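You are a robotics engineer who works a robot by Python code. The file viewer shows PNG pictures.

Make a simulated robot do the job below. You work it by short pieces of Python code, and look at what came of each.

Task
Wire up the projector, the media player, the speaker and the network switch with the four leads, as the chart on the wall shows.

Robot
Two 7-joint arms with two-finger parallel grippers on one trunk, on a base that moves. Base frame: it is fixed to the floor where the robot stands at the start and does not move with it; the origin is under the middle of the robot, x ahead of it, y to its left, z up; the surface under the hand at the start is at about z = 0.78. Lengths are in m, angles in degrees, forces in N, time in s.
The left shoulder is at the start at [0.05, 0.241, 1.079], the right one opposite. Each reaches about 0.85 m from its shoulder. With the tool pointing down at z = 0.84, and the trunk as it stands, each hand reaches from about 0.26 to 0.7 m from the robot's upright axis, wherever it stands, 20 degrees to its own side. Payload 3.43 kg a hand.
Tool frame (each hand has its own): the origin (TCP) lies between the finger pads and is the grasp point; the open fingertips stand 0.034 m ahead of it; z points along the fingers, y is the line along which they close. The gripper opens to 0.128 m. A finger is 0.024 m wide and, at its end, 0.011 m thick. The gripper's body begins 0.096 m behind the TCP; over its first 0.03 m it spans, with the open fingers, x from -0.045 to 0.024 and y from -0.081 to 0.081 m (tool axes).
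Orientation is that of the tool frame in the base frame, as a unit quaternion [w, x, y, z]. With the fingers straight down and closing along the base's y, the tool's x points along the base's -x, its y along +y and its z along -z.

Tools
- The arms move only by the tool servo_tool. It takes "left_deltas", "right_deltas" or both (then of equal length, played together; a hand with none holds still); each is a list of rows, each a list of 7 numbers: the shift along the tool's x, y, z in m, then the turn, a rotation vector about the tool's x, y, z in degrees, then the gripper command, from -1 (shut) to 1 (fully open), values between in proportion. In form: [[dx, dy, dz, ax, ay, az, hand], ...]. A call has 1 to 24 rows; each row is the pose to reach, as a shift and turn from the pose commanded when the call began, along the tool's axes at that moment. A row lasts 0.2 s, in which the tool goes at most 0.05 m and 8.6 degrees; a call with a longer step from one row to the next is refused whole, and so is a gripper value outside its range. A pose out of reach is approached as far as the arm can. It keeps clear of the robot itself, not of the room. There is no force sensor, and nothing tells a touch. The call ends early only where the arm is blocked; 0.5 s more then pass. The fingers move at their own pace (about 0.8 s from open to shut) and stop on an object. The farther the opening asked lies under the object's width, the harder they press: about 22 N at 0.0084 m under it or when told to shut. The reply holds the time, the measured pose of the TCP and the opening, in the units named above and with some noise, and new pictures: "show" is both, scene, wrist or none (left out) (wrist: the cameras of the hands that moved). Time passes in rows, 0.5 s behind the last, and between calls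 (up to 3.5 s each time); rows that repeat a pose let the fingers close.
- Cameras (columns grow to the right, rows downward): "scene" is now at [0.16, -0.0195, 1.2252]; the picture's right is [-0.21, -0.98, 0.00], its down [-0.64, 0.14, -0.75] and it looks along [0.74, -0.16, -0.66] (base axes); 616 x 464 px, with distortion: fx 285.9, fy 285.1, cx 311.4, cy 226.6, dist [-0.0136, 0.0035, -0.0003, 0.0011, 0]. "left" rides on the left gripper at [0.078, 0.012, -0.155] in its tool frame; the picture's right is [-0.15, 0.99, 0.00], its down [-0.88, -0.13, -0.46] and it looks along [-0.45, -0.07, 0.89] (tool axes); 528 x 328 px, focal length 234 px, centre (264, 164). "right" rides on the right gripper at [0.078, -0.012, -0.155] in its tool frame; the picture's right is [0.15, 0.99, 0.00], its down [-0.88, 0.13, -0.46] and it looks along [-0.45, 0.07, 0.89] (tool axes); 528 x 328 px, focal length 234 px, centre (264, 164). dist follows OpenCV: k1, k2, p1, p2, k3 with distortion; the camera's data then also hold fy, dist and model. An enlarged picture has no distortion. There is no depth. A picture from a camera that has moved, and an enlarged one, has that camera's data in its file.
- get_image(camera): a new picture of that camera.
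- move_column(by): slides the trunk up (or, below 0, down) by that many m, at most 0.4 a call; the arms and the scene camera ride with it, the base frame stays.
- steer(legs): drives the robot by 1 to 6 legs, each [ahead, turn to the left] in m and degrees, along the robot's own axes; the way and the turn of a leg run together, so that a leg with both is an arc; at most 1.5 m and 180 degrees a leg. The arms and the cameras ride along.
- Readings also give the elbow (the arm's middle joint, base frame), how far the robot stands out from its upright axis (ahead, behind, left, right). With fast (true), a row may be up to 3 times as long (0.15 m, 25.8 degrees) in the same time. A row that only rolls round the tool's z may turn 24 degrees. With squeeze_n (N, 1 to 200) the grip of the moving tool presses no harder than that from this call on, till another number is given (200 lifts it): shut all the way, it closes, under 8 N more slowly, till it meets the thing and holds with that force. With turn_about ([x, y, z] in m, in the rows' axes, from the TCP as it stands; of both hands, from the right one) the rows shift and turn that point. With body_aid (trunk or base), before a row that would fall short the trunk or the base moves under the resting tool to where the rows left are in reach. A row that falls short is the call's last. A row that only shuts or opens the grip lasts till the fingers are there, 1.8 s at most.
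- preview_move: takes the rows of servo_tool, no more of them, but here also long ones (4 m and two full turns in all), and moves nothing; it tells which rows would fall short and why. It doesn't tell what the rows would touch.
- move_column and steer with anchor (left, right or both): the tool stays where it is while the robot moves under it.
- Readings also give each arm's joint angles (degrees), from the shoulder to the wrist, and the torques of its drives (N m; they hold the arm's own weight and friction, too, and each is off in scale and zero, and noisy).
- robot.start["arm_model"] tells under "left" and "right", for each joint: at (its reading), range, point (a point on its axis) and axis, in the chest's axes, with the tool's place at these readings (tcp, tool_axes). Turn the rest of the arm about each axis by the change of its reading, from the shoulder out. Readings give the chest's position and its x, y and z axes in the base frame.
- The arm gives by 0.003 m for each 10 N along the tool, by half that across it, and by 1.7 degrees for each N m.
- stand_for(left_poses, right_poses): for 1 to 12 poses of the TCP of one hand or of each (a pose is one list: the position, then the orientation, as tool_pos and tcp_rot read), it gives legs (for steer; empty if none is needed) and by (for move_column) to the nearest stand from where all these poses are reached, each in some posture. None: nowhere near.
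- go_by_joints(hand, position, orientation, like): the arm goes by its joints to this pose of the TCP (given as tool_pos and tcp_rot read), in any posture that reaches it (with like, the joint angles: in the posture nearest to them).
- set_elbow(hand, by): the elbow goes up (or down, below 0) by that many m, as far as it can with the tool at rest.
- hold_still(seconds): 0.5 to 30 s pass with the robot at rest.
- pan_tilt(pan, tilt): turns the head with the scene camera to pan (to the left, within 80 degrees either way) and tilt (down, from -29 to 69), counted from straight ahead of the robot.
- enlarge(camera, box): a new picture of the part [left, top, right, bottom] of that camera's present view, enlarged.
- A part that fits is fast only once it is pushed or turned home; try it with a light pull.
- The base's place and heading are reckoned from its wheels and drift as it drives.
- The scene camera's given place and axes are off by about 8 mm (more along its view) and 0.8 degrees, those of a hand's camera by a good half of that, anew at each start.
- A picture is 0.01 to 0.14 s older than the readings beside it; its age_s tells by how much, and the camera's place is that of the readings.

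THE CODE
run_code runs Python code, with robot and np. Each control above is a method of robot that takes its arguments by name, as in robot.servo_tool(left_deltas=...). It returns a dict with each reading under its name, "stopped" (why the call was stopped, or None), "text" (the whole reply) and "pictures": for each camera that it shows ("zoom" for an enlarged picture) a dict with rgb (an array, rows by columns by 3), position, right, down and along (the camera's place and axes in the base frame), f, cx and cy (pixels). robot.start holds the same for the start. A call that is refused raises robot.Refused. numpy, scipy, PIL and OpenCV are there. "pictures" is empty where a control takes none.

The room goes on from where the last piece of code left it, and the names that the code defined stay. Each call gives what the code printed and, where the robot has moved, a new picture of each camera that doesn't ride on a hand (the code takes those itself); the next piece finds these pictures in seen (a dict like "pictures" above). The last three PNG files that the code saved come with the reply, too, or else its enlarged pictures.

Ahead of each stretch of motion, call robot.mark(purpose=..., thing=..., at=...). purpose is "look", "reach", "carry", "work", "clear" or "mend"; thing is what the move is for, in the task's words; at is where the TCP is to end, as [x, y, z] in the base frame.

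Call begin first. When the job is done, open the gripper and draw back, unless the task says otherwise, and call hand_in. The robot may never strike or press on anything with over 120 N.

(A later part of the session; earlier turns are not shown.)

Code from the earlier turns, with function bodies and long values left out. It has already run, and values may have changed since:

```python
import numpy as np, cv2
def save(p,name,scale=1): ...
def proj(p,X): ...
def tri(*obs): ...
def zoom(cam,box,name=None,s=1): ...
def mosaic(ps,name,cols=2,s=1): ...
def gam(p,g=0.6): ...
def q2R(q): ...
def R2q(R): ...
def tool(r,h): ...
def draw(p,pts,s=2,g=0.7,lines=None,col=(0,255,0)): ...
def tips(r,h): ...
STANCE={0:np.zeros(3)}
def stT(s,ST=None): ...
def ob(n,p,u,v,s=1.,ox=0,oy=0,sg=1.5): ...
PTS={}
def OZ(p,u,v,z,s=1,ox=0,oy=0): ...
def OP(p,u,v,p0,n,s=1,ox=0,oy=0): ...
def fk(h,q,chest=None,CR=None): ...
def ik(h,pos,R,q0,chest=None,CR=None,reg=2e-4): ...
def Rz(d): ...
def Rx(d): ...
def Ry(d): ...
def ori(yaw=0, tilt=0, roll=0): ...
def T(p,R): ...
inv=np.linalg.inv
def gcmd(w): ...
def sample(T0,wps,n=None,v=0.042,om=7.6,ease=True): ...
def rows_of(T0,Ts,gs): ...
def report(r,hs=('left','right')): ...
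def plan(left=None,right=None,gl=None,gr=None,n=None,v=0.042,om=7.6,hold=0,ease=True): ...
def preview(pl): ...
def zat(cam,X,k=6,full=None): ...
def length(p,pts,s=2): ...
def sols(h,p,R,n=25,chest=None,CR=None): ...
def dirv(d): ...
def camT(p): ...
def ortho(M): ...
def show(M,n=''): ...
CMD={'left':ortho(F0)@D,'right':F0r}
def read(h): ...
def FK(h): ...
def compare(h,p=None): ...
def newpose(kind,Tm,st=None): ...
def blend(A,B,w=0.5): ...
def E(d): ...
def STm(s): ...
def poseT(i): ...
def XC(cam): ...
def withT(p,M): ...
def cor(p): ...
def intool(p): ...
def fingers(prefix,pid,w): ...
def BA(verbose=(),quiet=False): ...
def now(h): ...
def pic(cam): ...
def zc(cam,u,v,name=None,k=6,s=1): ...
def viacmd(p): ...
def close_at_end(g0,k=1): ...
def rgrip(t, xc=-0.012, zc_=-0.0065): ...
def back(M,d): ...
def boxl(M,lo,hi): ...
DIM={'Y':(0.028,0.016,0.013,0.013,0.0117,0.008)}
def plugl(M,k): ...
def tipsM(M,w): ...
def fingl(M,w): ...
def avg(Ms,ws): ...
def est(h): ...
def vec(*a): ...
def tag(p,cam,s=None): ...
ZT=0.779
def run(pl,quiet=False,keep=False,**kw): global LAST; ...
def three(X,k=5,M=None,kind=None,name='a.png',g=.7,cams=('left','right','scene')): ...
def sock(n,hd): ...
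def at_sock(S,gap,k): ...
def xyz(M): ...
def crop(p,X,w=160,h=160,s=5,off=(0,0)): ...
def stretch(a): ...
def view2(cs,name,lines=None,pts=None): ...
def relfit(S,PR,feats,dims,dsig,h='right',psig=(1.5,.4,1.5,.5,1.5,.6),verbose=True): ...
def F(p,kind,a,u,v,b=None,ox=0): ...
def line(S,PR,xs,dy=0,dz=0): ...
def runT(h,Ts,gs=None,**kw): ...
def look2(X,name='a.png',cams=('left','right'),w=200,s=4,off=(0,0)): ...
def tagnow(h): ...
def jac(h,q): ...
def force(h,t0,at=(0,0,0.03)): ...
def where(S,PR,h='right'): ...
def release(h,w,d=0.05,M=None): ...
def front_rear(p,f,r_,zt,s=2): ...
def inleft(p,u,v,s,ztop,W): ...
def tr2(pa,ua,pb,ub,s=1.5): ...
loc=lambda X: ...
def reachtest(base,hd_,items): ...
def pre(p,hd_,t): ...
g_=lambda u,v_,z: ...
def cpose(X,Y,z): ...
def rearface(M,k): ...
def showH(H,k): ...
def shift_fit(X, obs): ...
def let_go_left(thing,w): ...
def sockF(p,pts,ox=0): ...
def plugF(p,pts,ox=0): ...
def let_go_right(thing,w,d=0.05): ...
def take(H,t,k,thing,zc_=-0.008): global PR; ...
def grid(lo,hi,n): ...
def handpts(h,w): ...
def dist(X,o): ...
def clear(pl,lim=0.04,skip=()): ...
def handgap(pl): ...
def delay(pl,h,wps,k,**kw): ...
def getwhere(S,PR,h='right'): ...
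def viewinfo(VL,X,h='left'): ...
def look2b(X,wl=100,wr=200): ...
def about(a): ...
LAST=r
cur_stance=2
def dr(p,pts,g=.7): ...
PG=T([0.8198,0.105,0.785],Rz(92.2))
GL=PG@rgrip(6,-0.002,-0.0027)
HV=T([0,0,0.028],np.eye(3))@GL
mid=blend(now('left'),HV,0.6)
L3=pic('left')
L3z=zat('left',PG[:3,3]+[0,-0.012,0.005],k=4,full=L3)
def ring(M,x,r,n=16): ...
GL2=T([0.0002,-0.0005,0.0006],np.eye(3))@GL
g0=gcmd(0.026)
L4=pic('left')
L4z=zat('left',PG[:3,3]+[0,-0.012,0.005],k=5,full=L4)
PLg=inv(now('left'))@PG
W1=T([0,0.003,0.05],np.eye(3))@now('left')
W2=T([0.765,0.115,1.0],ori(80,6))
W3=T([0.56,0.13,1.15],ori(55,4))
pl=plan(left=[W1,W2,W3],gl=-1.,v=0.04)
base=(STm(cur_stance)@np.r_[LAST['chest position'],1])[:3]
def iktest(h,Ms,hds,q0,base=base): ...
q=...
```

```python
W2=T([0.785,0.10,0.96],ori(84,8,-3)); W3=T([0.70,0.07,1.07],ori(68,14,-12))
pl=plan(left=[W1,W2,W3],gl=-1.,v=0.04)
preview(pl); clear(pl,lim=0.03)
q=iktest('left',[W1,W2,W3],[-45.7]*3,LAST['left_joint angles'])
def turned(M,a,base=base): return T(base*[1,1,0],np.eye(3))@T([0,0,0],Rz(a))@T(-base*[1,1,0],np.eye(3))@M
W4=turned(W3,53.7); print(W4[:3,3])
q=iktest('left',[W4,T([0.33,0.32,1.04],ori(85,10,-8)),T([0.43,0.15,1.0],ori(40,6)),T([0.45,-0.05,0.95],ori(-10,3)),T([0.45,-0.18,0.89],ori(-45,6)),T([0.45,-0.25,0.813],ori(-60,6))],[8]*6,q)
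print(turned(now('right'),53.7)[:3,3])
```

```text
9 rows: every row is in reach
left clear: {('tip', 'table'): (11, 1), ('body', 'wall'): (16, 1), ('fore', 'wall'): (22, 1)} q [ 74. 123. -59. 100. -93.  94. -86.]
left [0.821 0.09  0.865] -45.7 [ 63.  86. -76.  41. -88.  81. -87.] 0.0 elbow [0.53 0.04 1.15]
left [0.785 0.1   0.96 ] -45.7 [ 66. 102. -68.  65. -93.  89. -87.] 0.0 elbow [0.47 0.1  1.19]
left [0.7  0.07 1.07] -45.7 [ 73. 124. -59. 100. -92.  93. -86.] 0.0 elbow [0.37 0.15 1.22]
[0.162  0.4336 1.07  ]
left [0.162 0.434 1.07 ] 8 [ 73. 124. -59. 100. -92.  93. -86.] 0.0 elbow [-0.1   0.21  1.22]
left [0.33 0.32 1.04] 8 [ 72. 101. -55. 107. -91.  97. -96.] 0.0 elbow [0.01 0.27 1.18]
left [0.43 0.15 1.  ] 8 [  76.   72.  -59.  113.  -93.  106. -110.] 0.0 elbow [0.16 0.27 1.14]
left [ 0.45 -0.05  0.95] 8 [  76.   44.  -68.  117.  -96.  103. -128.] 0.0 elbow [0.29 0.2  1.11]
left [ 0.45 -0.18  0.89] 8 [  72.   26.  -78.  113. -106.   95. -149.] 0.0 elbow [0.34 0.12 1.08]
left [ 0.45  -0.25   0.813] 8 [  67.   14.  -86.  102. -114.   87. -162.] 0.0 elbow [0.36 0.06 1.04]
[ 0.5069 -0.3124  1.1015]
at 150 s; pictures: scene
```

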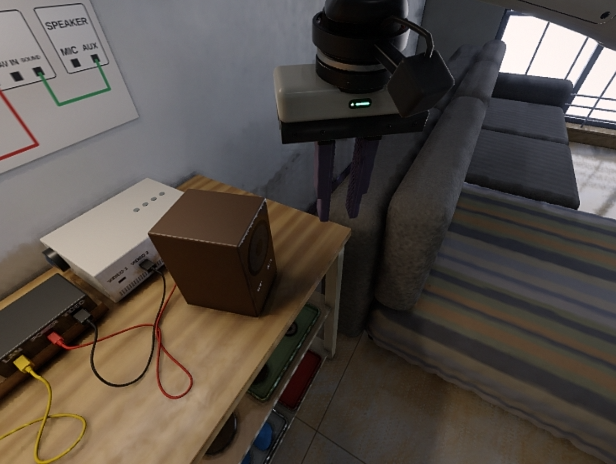

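```python
pl=plan(left=[W1,W2,W3],gl=-1.,v=0.035)
robot.mark(purpose='carry',thing='green lead',at=xyz(W3))
run(pl)
L5=pic('left'); save(gam(L5,.8),'a.png',2)
```

```text
t 152.1 rows 10 stopped None
  left [0.6978, 0.0576, 1.0676] w 0.0108 q [77.5, 122.0, -60.7, 100.4, -94.8, 96.2, -86.3] tq [-1.09, 4.26, 8.38, -1.08, -0.04, -0.16, -0.01]
  read-cmd(tool) [-0.8169 -0.6166  2.8675] [-0.0325  0.0463 -0.1423]
  fk-cmd(tool)   [-0.8877  0.7298  1.5771] [-0.1931  0.0133 -0.2514]
at 152 s; pictures: scene, a.png
```

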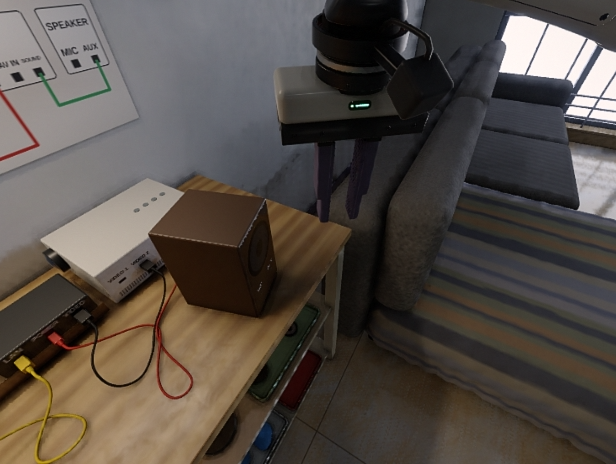

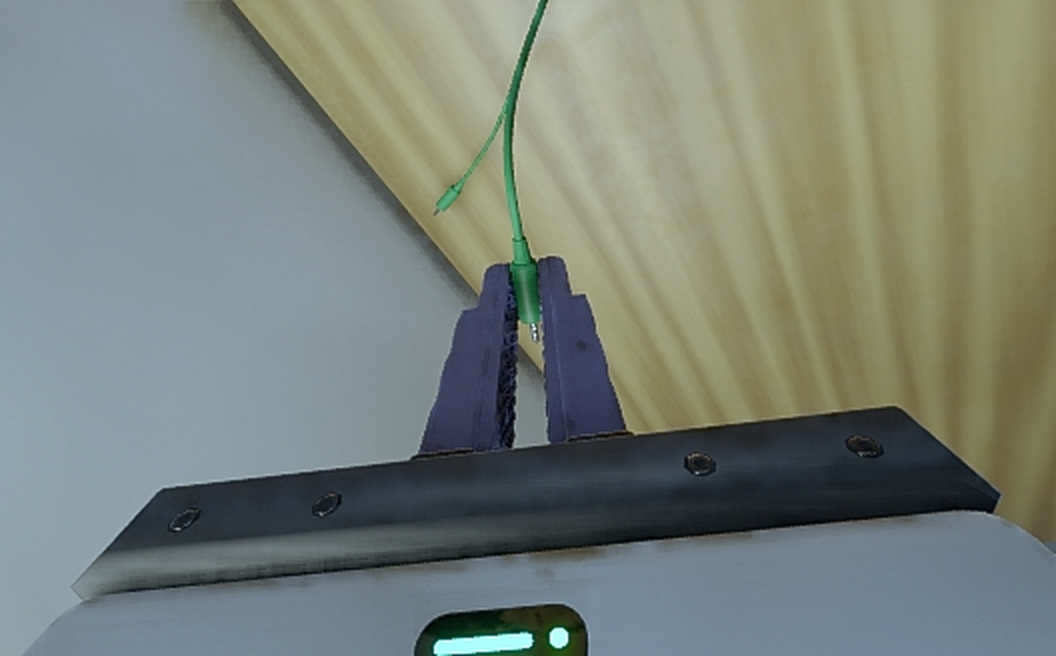

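```python
L5z=zc('left',263,150,k=5)
q=intool(L5z); 
save(draw(q,ring(PLg,0,.006)+ring(PLg,-.0275,.006)+[(PLg@np.array([.014,0,0,1]))[:3]],2,.8,col=(255,0,0)),'a.png')
for u,v in [(436,214),(458,187),(490,140),(505,110),(540,0)]: print(OZ(L5,u,v,0.782,2))
print(cor(L5)['position'])
```

```text
[0.8895 0.1076 0.782 ]
[0.8502 0.0932 0.782 ]
[0.7958 0.0687 0.782 ]
[0.7697 0.0529 0.782 ]
[ 0.7049 -0.0014  0.782 ]
[ 0.6232 -0.0197  1.198 ]
at 153 s; pictures: a.png
```

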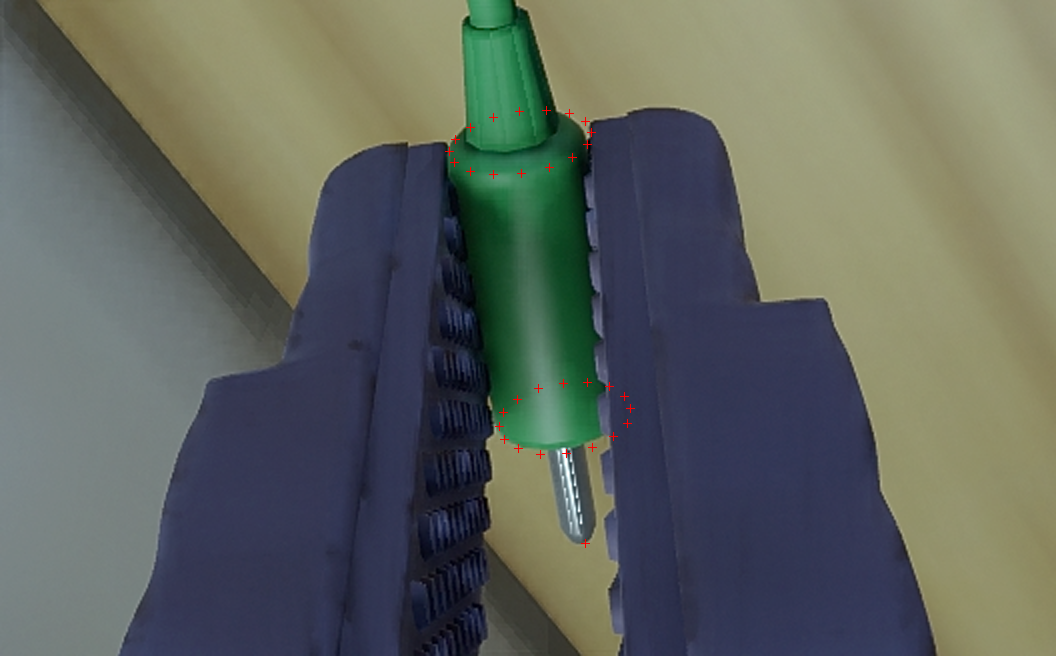

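```python
Wt=turned(now('left'),45)
robot.mark(purpose='carry',thing='green lead',at=xyz(Wt))
r=robot.steer(legs=[[0,45]]); LAST=r; print(r['text'])
cur_stance=3; STANCE[3]=STANCE[1].copy()
for h in ('left','right'): CMD[h]=avg([FK(h),read(h)],[.75,.25])
S3=pic('scene'); L6=pic('left'); R3=pic('right')
save(gam(S3,.8),'s.png',2); mosaic([gam(L6,.8),gam(R3,.8)],'w.png',cols=2,s=1.5)
```

```text
time_s: 155.7
left_tool_pos: [0.2602, 0.4045, 1.0677]
left_tcp_rot: [-0.152, 0.833, -0.531, -0.044]
left_grip_width: 0.0108
left_joint angles: [77.3, 121.9, -60.7, 100.3, -94.7, 96.0, -86.3]
left_joint torques: [-0.88, 4.39, 8.21, -0.95, -0.19, -0.21, 0.03]
left_elbow: [-0.0243, 0.2245, 1.2029]
right_tool_pos: [0.4915, -0.3851, 1.1012]
right_tcp_rot: [0.086, 0.019, 0.996, -0.002]
right_grip_width: 0.0259
right_joint angles: [110.1, 29.4, -81.3, 104.6, 102.3, -101.2, 79.0]
right_joint torques: [13.35, 0.31, 7.18, -1.3, -0.19, 0.01, -0.05]
right_elbow: [0.3773, -0.667, 1.2593]
trunk travel left (down, up): [-0.331, 0.07]
robot x, y, heading: [0.066, -0.2904, -0.3]
stands out: [0.453, 0.28, 0.719, 0.436]
chest position: [0.0661, -0.2881, 1.1599]
chest axes: [[1.0, -0.0017, -0.0002], [0.0017, 1.0, 0.0001], [0.0002, -0.0001, 1.0]]
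head pan, tilt: [-12.0, 43.1]
at 156 s; pictures: scene, s.png, w.png
```

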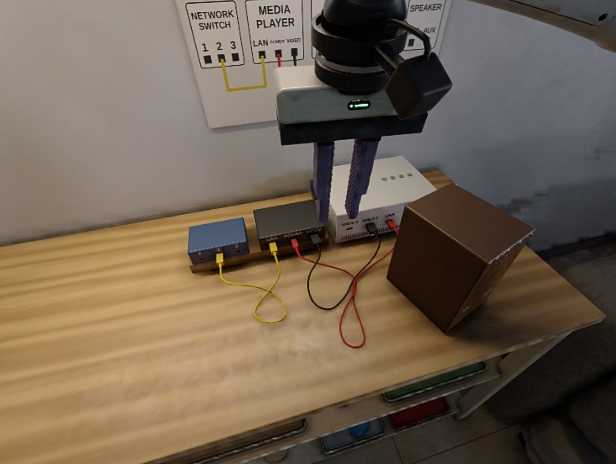

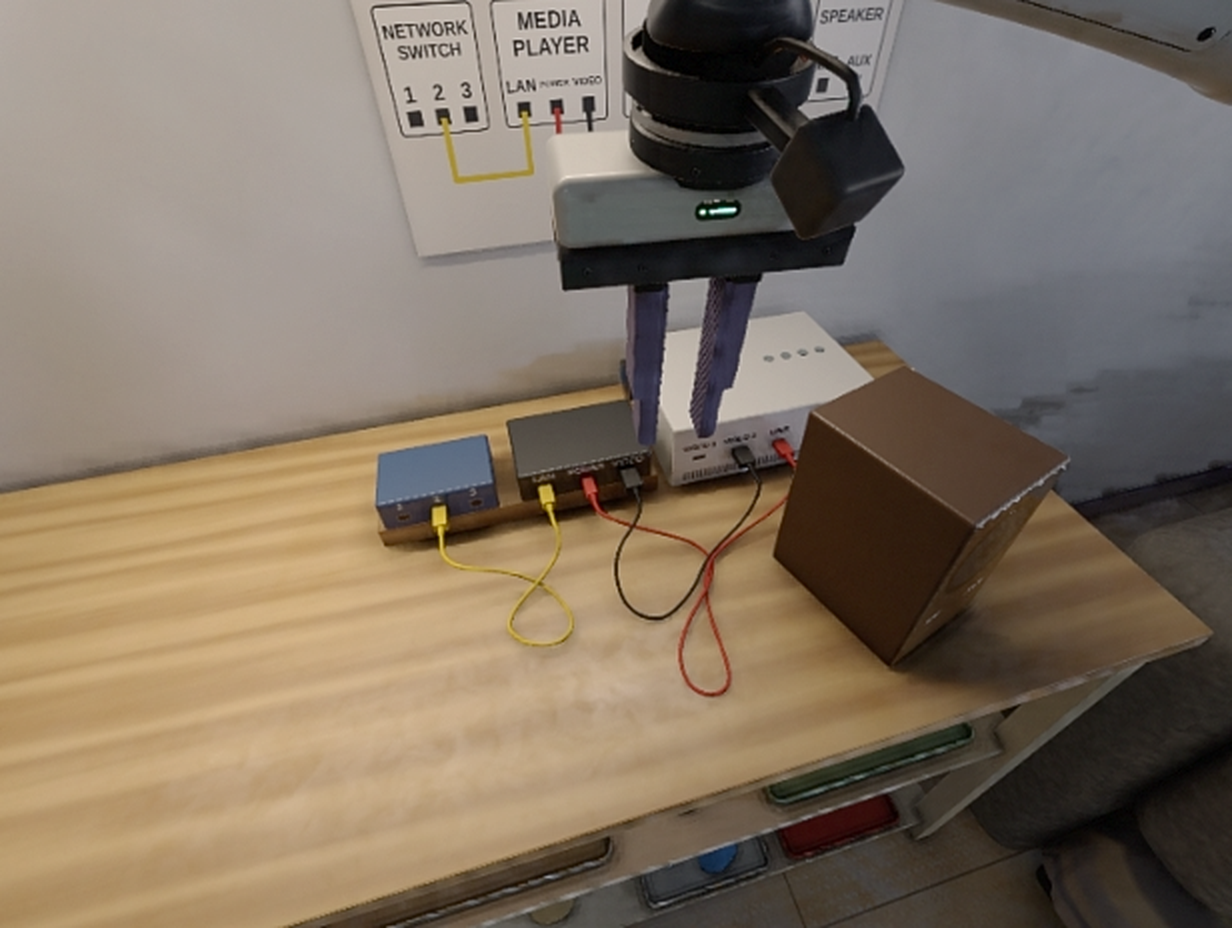

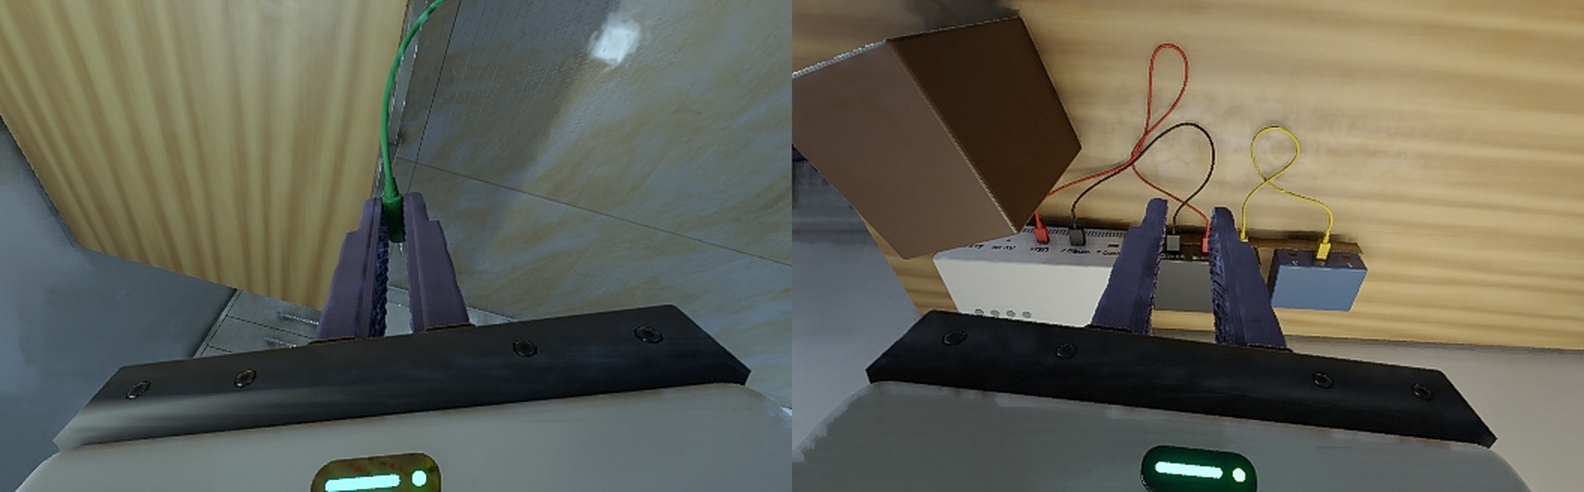

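```python
Sz3=zat('scene',PTS['V1'],k=6,full=S3); Sz4=zat('scene',PTS['sw1'],k=6,full=S3); Sz5=zat('scene',PTS['AUX'],k=6,full=S3)
Rz3=zat('right',PTS['AVIN'],k=6,full=R3); Rz4=zat('right',PTS['sw2'],k=6,full=R3)
robot.mark(purpose='look',thing='green lead, free end',at=xyz(now('left')))
r=robot.pan_tilt(pan=40,tilt=43); LAST=r
S4=pic('scene'); save(gam(S4,.8),'s.png',2)
```

```text
at 157 s; pictures: scene, s.png
```

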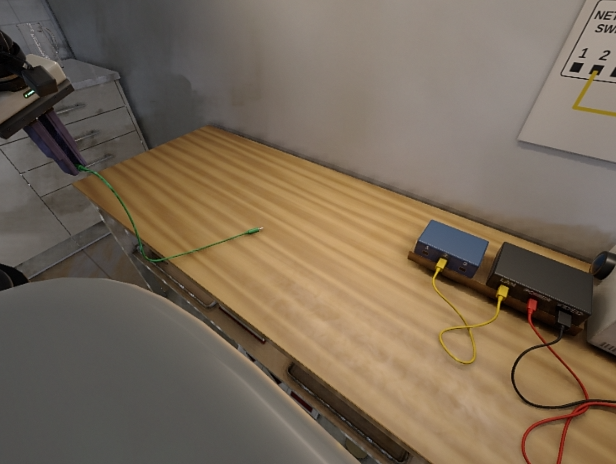

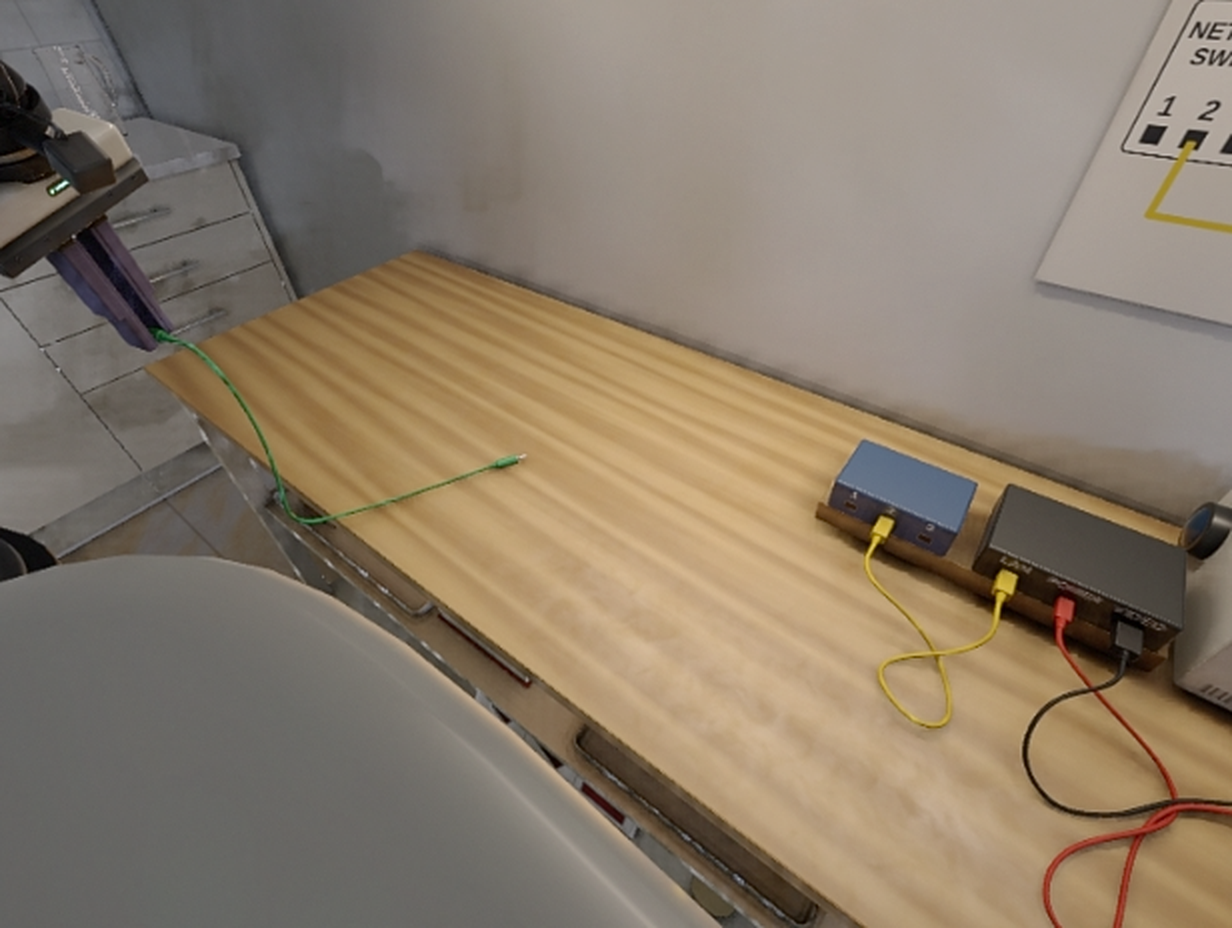

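```python
ims=[draw(cor(p),[PTS[n] for n in ('V1','sw1','sw3','AUX','MIC','AVIN','SOUND')],1,.6) for p in (Sz3,Sz4,Sz5)]
mosaic(ims[:2],'a.png',cols=2,s=1.3); save(ims[2],'b.png',2)
mosaic([draw(cor(p),[PTS[n] for n in ('V1','sw1','sw3','AVIN','SOUND')],1,.6) for p in (Rz3,Rz4)],'c.png',cols=2,s=1.5)
for u,v in [(525,457),(495,466),(400,498),(330,520)]: print(OZ(S4,u,v,0.783,2))
print('edge',[OZ(S4,u,v,ZT,2).round(3) for u,v in [(147,368),(400,566),(600,722),(850,920)]])
print('yellow',[OZ(S4,u,v,0.781,2).round(3) for u,v in [(880,672),(900,712),(935,727)]])
```

```text
[0.542  0.2536 0.783 ]
[0.5045 0.2715 0.783 ]
[0.3894 0.3197 0.783 ]
[0.313  0.3546 0.783 ]
edge [array([0.285, 0.921, 0.779]), array([0.33 , 0.232, 0.779]), array([ 0.348, -0.058,  0.779]), array([ 0.36 , -0.291,  0.779])]
yellow [array([ 0.554, -0.232,  0.781]), array([ 0.529, -0.261,  0.781]), array([ 0.536, -0.29 ,  0.781])]
at 157 s; pictures: a.png, b.png, c.png
```

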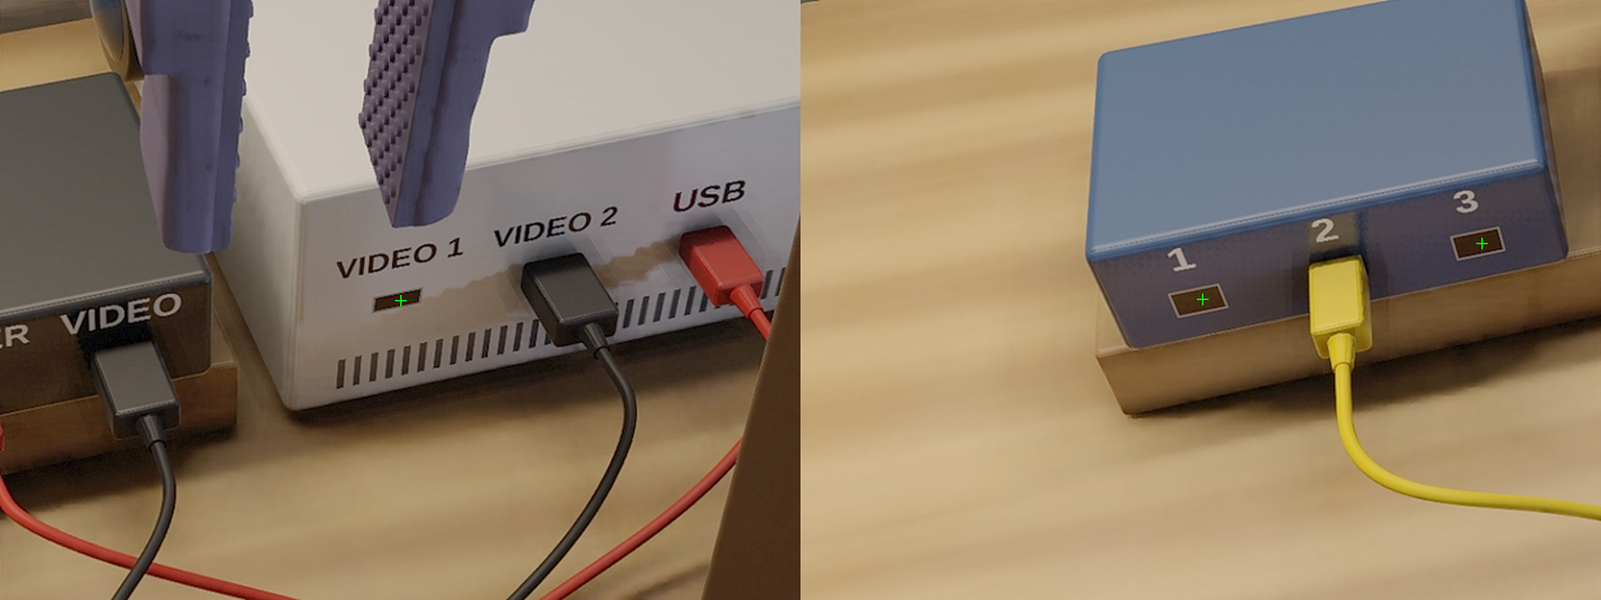

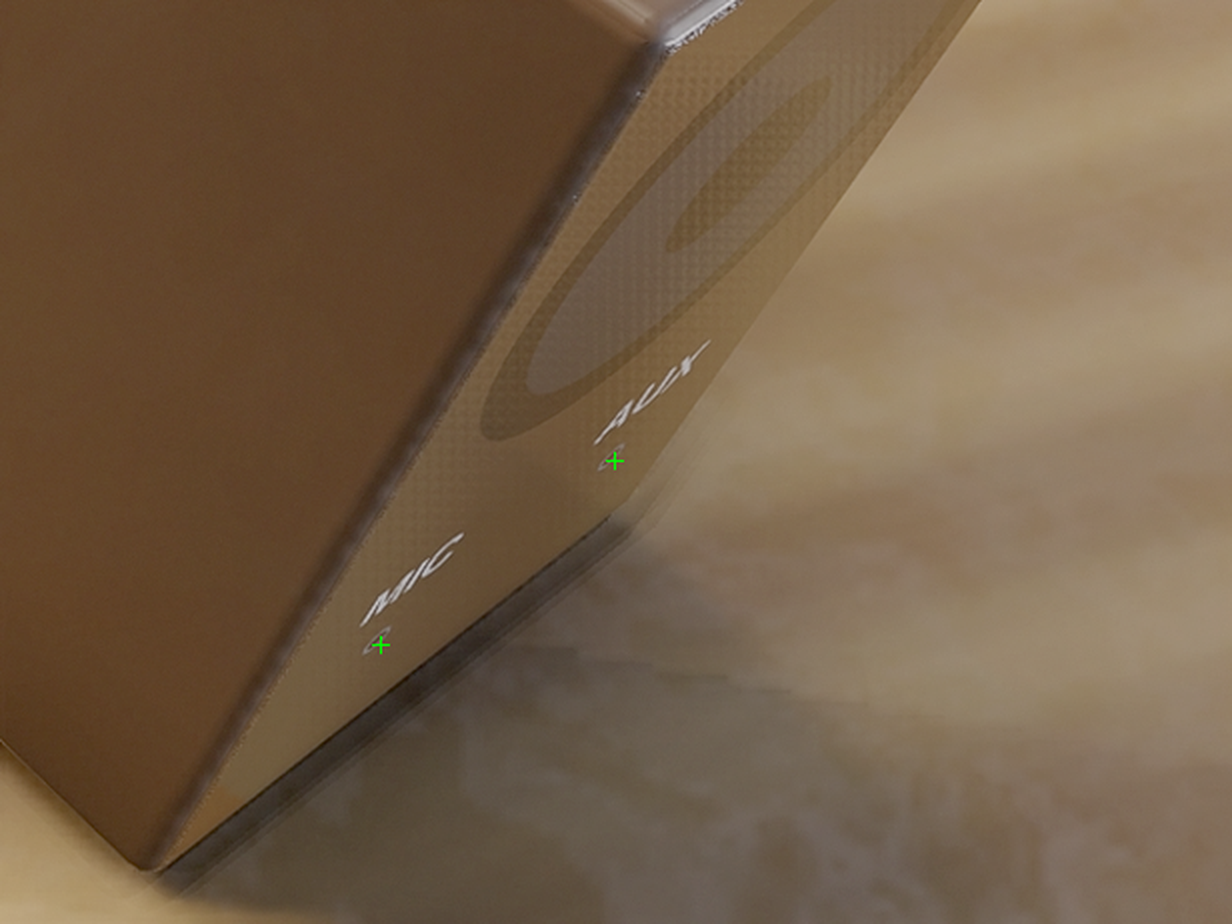

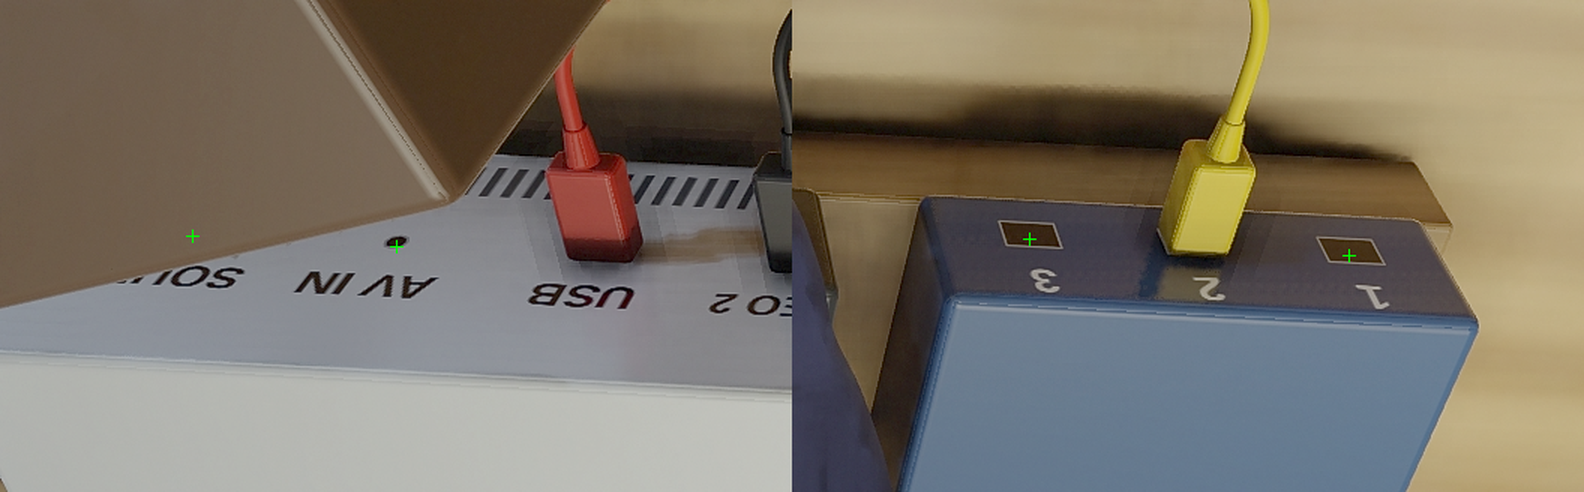

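```python
ob('V1',Sz3,397.5,300,1.3); ob('sw1',Sz4,1198.5,300.5,1.3,ox=800.8); ob('sw3',Sz4,1478,244,1.3,ox=800.8)
ob('AUX',Sz5,611,458,2); ob('MIC',Sz5,376.5,641,2)
ob('AVIN',Rz3,397,242,1.5); ob('sw3',Rz4,1030.5,235,1.5,ox=792); ob('sw1',Rz4,1351.5,251,1.5,ox=792)
BA(('AUX','MIC','AVIN','SOUND','sw1'))
PD=T([0.458,-0.245,0.7858],Rz(-60)); LD=PD@inv(PLg)
wl=[T([0.35,0.35,1.085],ori(100,12,-10)),T([0.45,0.17,1.08],ori(55,10,-6)),T([0.47,-0.02,1.01],ori(0,6,-3)),T([0.46,-0.16,0.90],ori(-45,6)),T([0,0,0.018],np.eye(3))@LD,LD]
RW=T([0.45,-0.45,1.05],ori(-55,16))
pl=plan(left=wl,right=[RW],gl=-1.,gr=gcmd(0.028),v=0.045,om=8.0)
preview(pl); clear(pl,lim=0.03); handgap(pl)
print(xyz(LD))
```

```text
scene [-6.2919 -1.8943 -4.4669] [ 0.3756 -1.2789  0.2826]
left [-1.4578  2.1276 -1.8719] [-0.161   0.3004 -0.165 ]
right [ 2.4541 -0.0796 -8.8413] [ 0.1818 -0.6134 -0.0376]
st 1 [ 0.0059  0.007  -0.0017]
st 2 [0.0041 0.0081 0.0074]
st 3 [ 0.0068  0.0073 -0.0031]
sw1 [ 0.6911 -0.1298  0.8276] [0.5 0.4 0.5] s0.7 l0.4 s0.4 s0.6 r0.3 l0.2 s0.4 s0.4 r0.2
AVIN [ 0.7234 -0.6362  0.8276] [0.9 0.8 0.9] r0.2 l0.1 s0.4 r0.8
AUX [ 0.4686 -0.6719  0.8273] [1.3 1.3 1.8] s0.4 s0.1 r0.0 s0.4
MIC [ 0.447  -0.6158  0.8275] [1.2 1.1 1.7] s0.2 s0.1 r0.4 s0.3
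25 rows: every row is in reach
left clear: {('tip', 'table'): (2, 25), ('finger', 'table'): (28, 25)} q [  61.   28.  -79.  113. -117.   91. -159.]
right clear: {} q [ 112.   37.  -90.  120.  101. -104.  137.]
hand gap [583, 556, 528, 502, 476, 453, 432, 415, 402, 391, 368, 344, 322, 302, 284, 267, 245, 227, 211, 200, 185, 165, 138, 125, 136]
[0.4488457752370274, -0.2295057349641028, 0.8162594028833097]
at 157 s; pictures: scene
```

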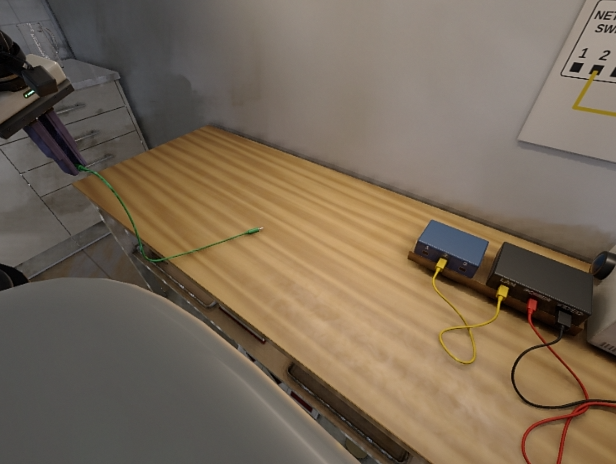

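```python
PD=T([0.462,-0.245,0.7855],Rz(-50)); LD=PD@inv(PLg)
wl=[T([0.35,0.35,1.085],ori(100,12,-10)),T([0.45,0.17,1.08],ori(58,10,-6)),T([0.47,-0.02,1.01],ori(5,6,-3)),T([0.46,-0.16,0.90],ori(-36,6)),T([0,0,0.018],np.eye(3))@LD,LD]
RW=T([0.45,-0.45,1.05],ori(-50,16))
pl=plan(left=wl,right=[RW],gl=-1.,gr=gcmd(0.028),v=0.046,om=8.0)
print(len(pl['left'][0]))
if len(pl['left'][0])>24: pl=plan(left=wl,right=[RW],gl=-1.,gr=gcmd(0.028),v=0.046,om=8.0,n=24)
rows=np.array(pl['left'][2]); print(np.linalg.norm(np.diff(np.r_[np.zeros((1,3)),rows[:,:3]],axis=0),axis=1).round(3))
robot.mark(purpose='carry',thing='green lead',at=xyz(LD))
run(pl,keep=True)
S5=pic('scene'); L7=pic('left'); R4=pic('right')
save(gam(S5,.8),'s.png',2); mosaic([gam(L7,.8),gam(R4,.8)],'w.png',cols=2,s=1.5)
```

```text
23
[0.023 0.046 0.044 0.041 0.042 0.041 0.038 0.034 0.031 0.03  0.03  0.03  0.031 0.031 0.031 0.032 0.033 0.035 0.037 0.04  0.046 0.045 0.023]
t 162.4 rows 23 stopped None
  left [0.4451, -0.2362, 0.8166] w 0.0108 q [64.1, 27.4, -82.8, 112.6, -116.3, 89.1, -146.8] tq [12.58, 1.4, 7.32, 2.1, 0.13, -0.1, -0.03]
  read-cmd(tool) [ 0.1319  1.3793 -0.658 ] [-0.144  -0.0076 -0.1781]
  fk-cmd(tool)   [1.239  1.1737 0.1824] [-0.034   0.1933 -0.1079]
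  right [0.4456, -0.4549, 1.0494] w 0.0281 q [114.9, 37.2, -93.1, 121.0, 101.4, -101.1, 132.0] tq [11.51, -0.93, 6.4, -1.9, -0.24, -0.3, -0.1]
  read-cmd(tool) [0.2585 1.4534 0.55  ] [ 0.35    0.1126 -0.0563]
  fk-cmd(tool)   [-0.7639  2.0229  0.6876] [0.1163 0.0112 0.0999]
at 162 s; pictures: scene, s.png, w.png
```

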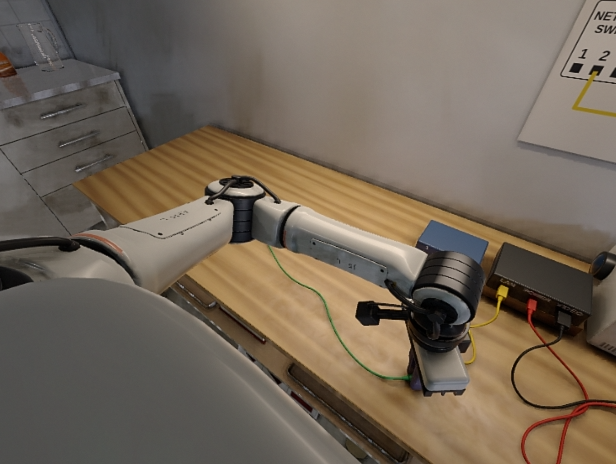

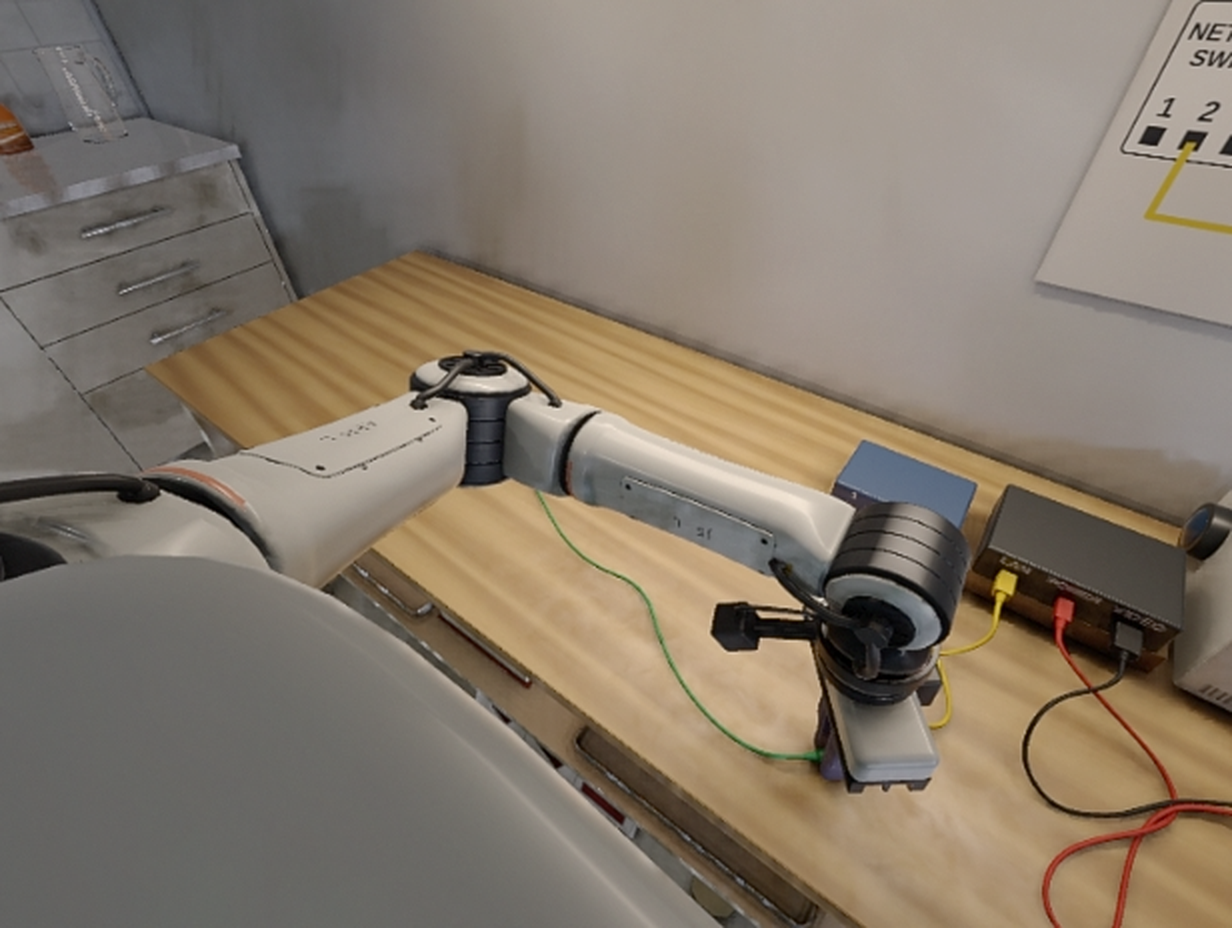

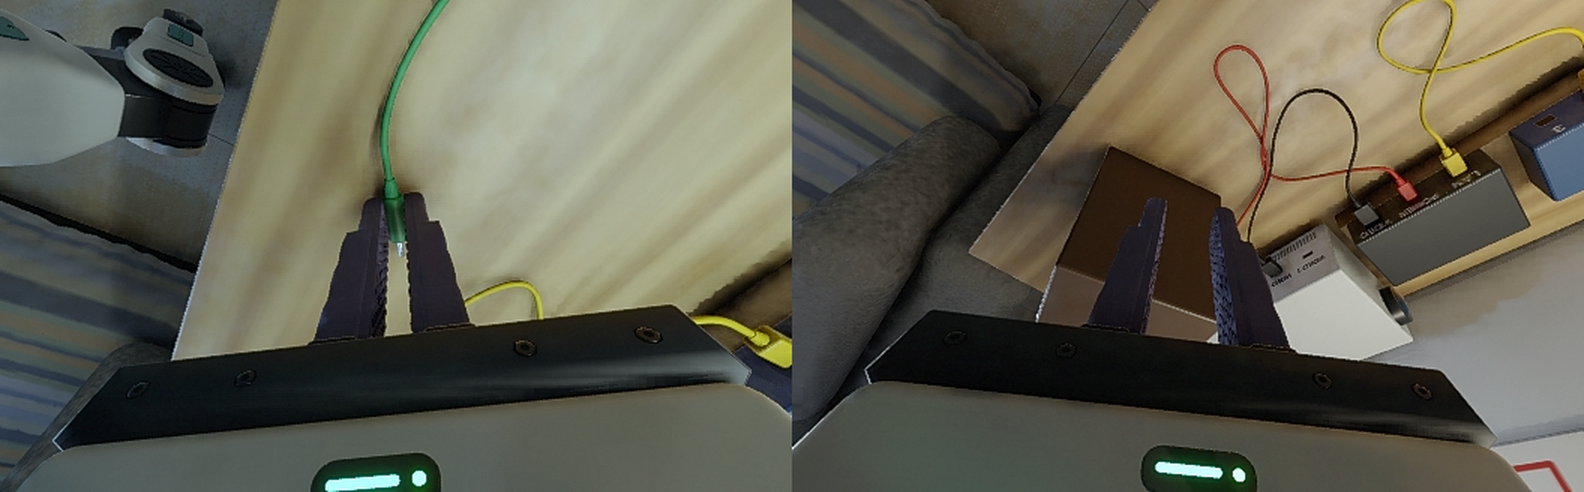

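```python
g1=gcmd(0.019)
robot.mark(purpose='clear',thing='green lead',at=[0.50,0.03,0.98])
M0=now('left')
runT('left',[M0,M0,T([0,0,0.02],np.eye(3))@M0],[g1,g1,g1],keep=True,quiet=True)
L8=pic('left'); L8z=zat('left',PD[:3,3],k=3,full=L8)
save(draw(cor(L8z),ring(PD,0,.006)+ring(PD,-.0275,.006)+[(PD@np.array([.014,0,0,1]))[:3]],2,.8,col=(255,0,0)),'a.png')
```

```text
t 163.8 rows 3 stopped None
  left [0.4461, -0.2369, 0.8363] w 0.0188 q [66.0, 27.3, -81.4, 113.5, -114.0, 90.9, -146.2] tq [12.72, 1.54, 7.89, 2.06, 0.09, -0.02, -0.04]
at 164 s; pictures: scene, a.png
```

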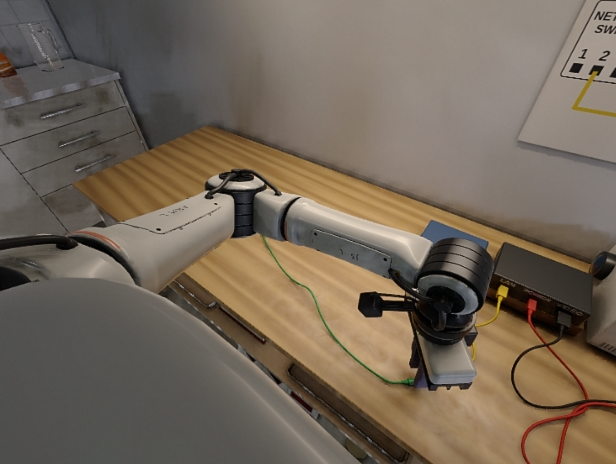

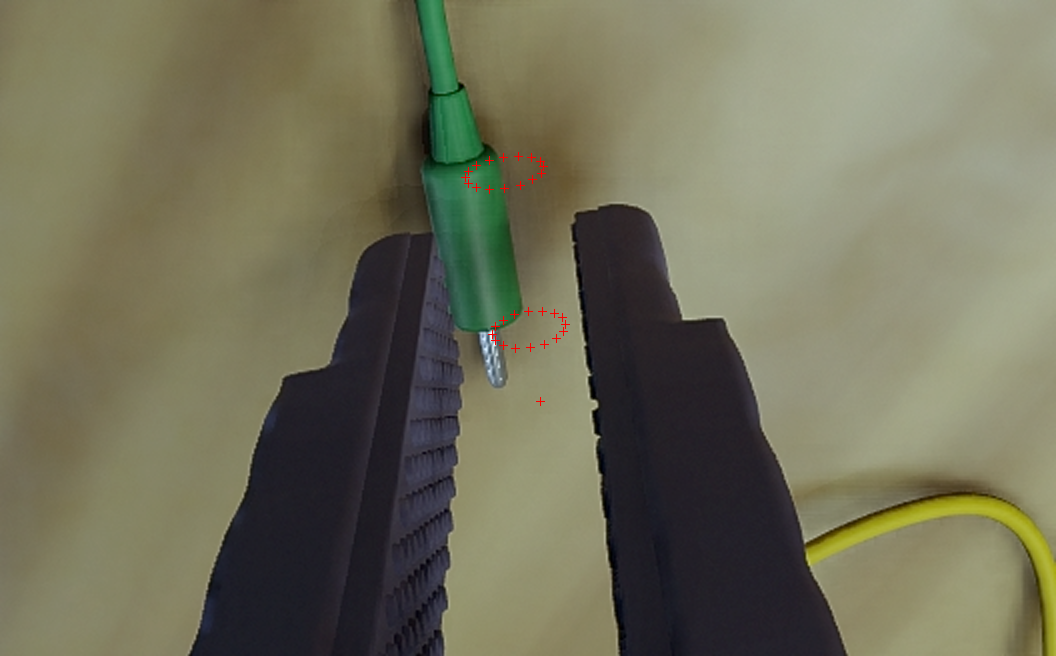

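```python
L9z=zat('left',PD[:3,3],k=3,full=L8)
Ml=now('left')
Sg=zat('scene',(Ml@np.array([-0.02,0,-0.11,1]))[:3],k=4)
def boxlines(M,lo,hi):
    import itertools
    c=[np.array(v) for v in itertools.product(*zip(lo,hi))]; out=[]
    for i in range(8):
        for j in range(i+1,8):
            if np.sum(c[i]!=c[j])==1: out.append(((M@np.r_[c[i],1])[:3],(M@np.r_[c[j],1])[:3]))
    return out
save(draw(cor(Sg),None,2,.6,lines=boxlines(Ml,(-.06,-.025,-.17),(-.02,.025,-.11))+boxlines(Ml,(-.024,-.063,-.14),(.024,.063,-.096))),'b.png')
save(gam(Sg,.6),'c.png',2)
save(gam(L9z,.8),'a.png',2)
```

```text
at 165 s; pictures: b.png, c.png, a.png
```

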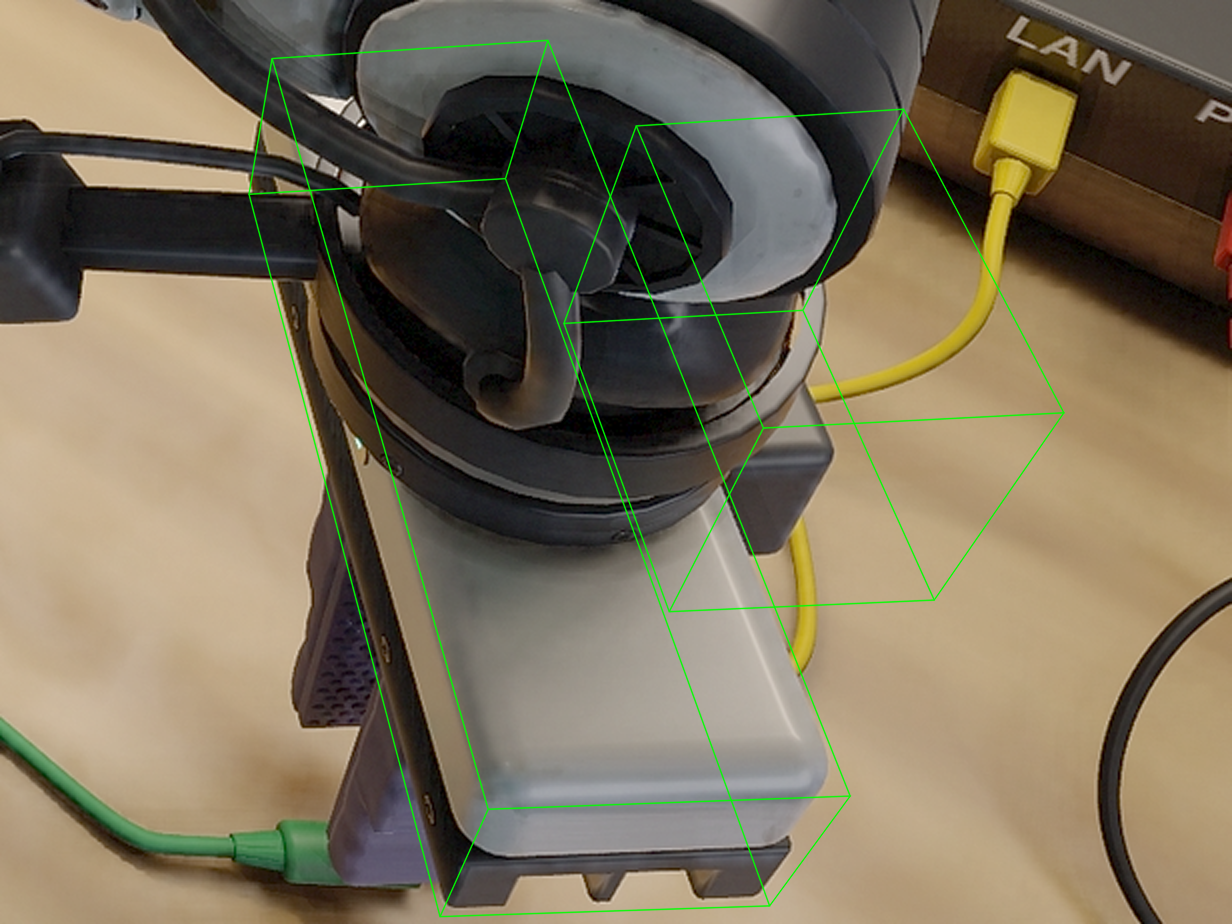

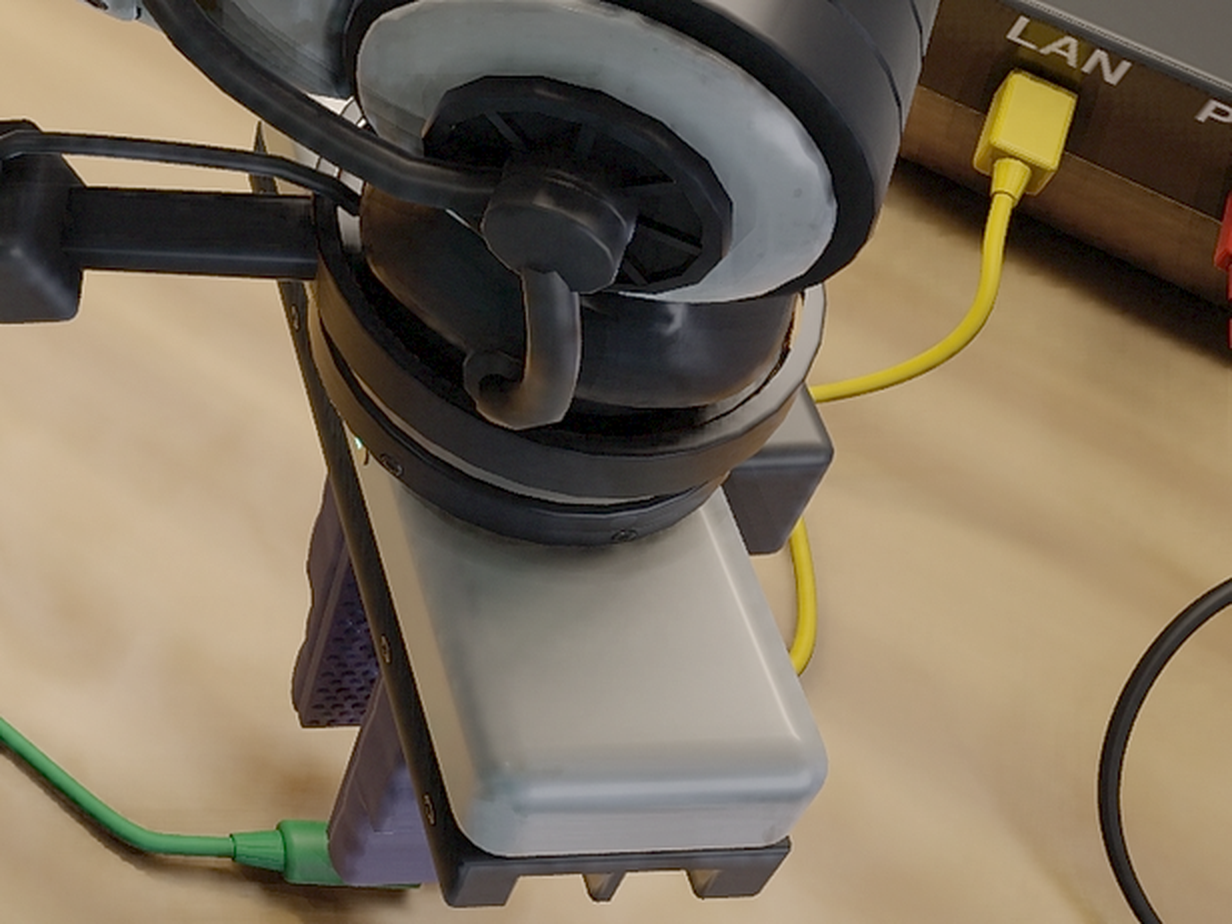

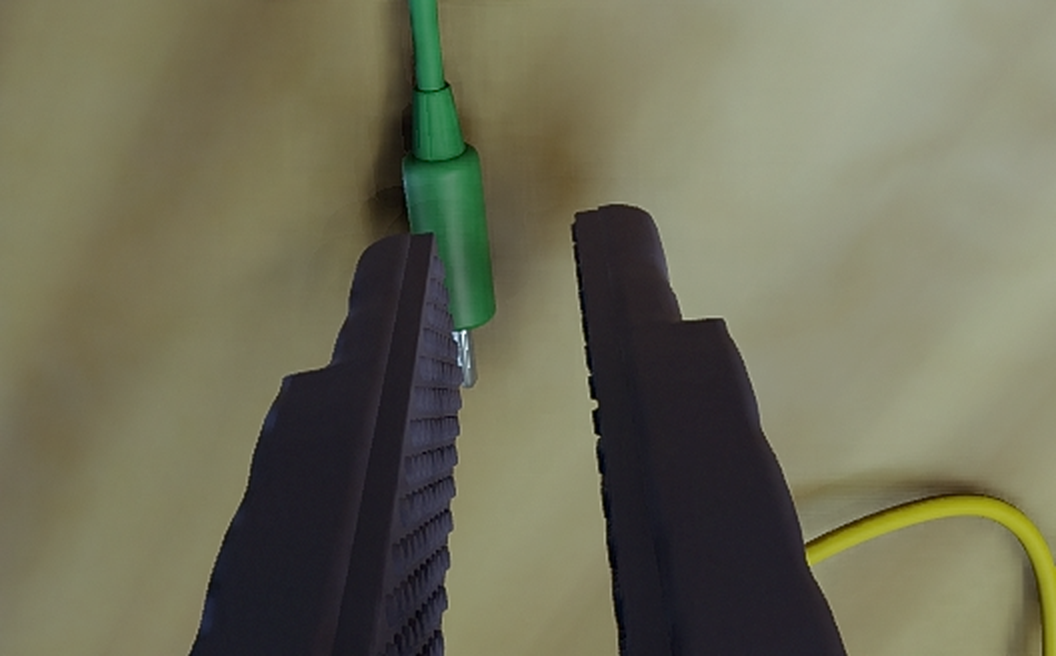

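```python
La=zat('left',PD[:3,3],k=3,full=L8); Sa=zat('scene',PD[:3,3]+[-0.02,0.02,0],k=4); Lb=zat('left',PD[:3,3],k=3,full=L8)
mosaic([gam(La,.8),gam(Lb,.8)],'a.png',cols=2,s=1.5); save(gam(Sa,.8),'b.png',1.5)
```

```text
at 165 s; pictures: a.png, b.png
```

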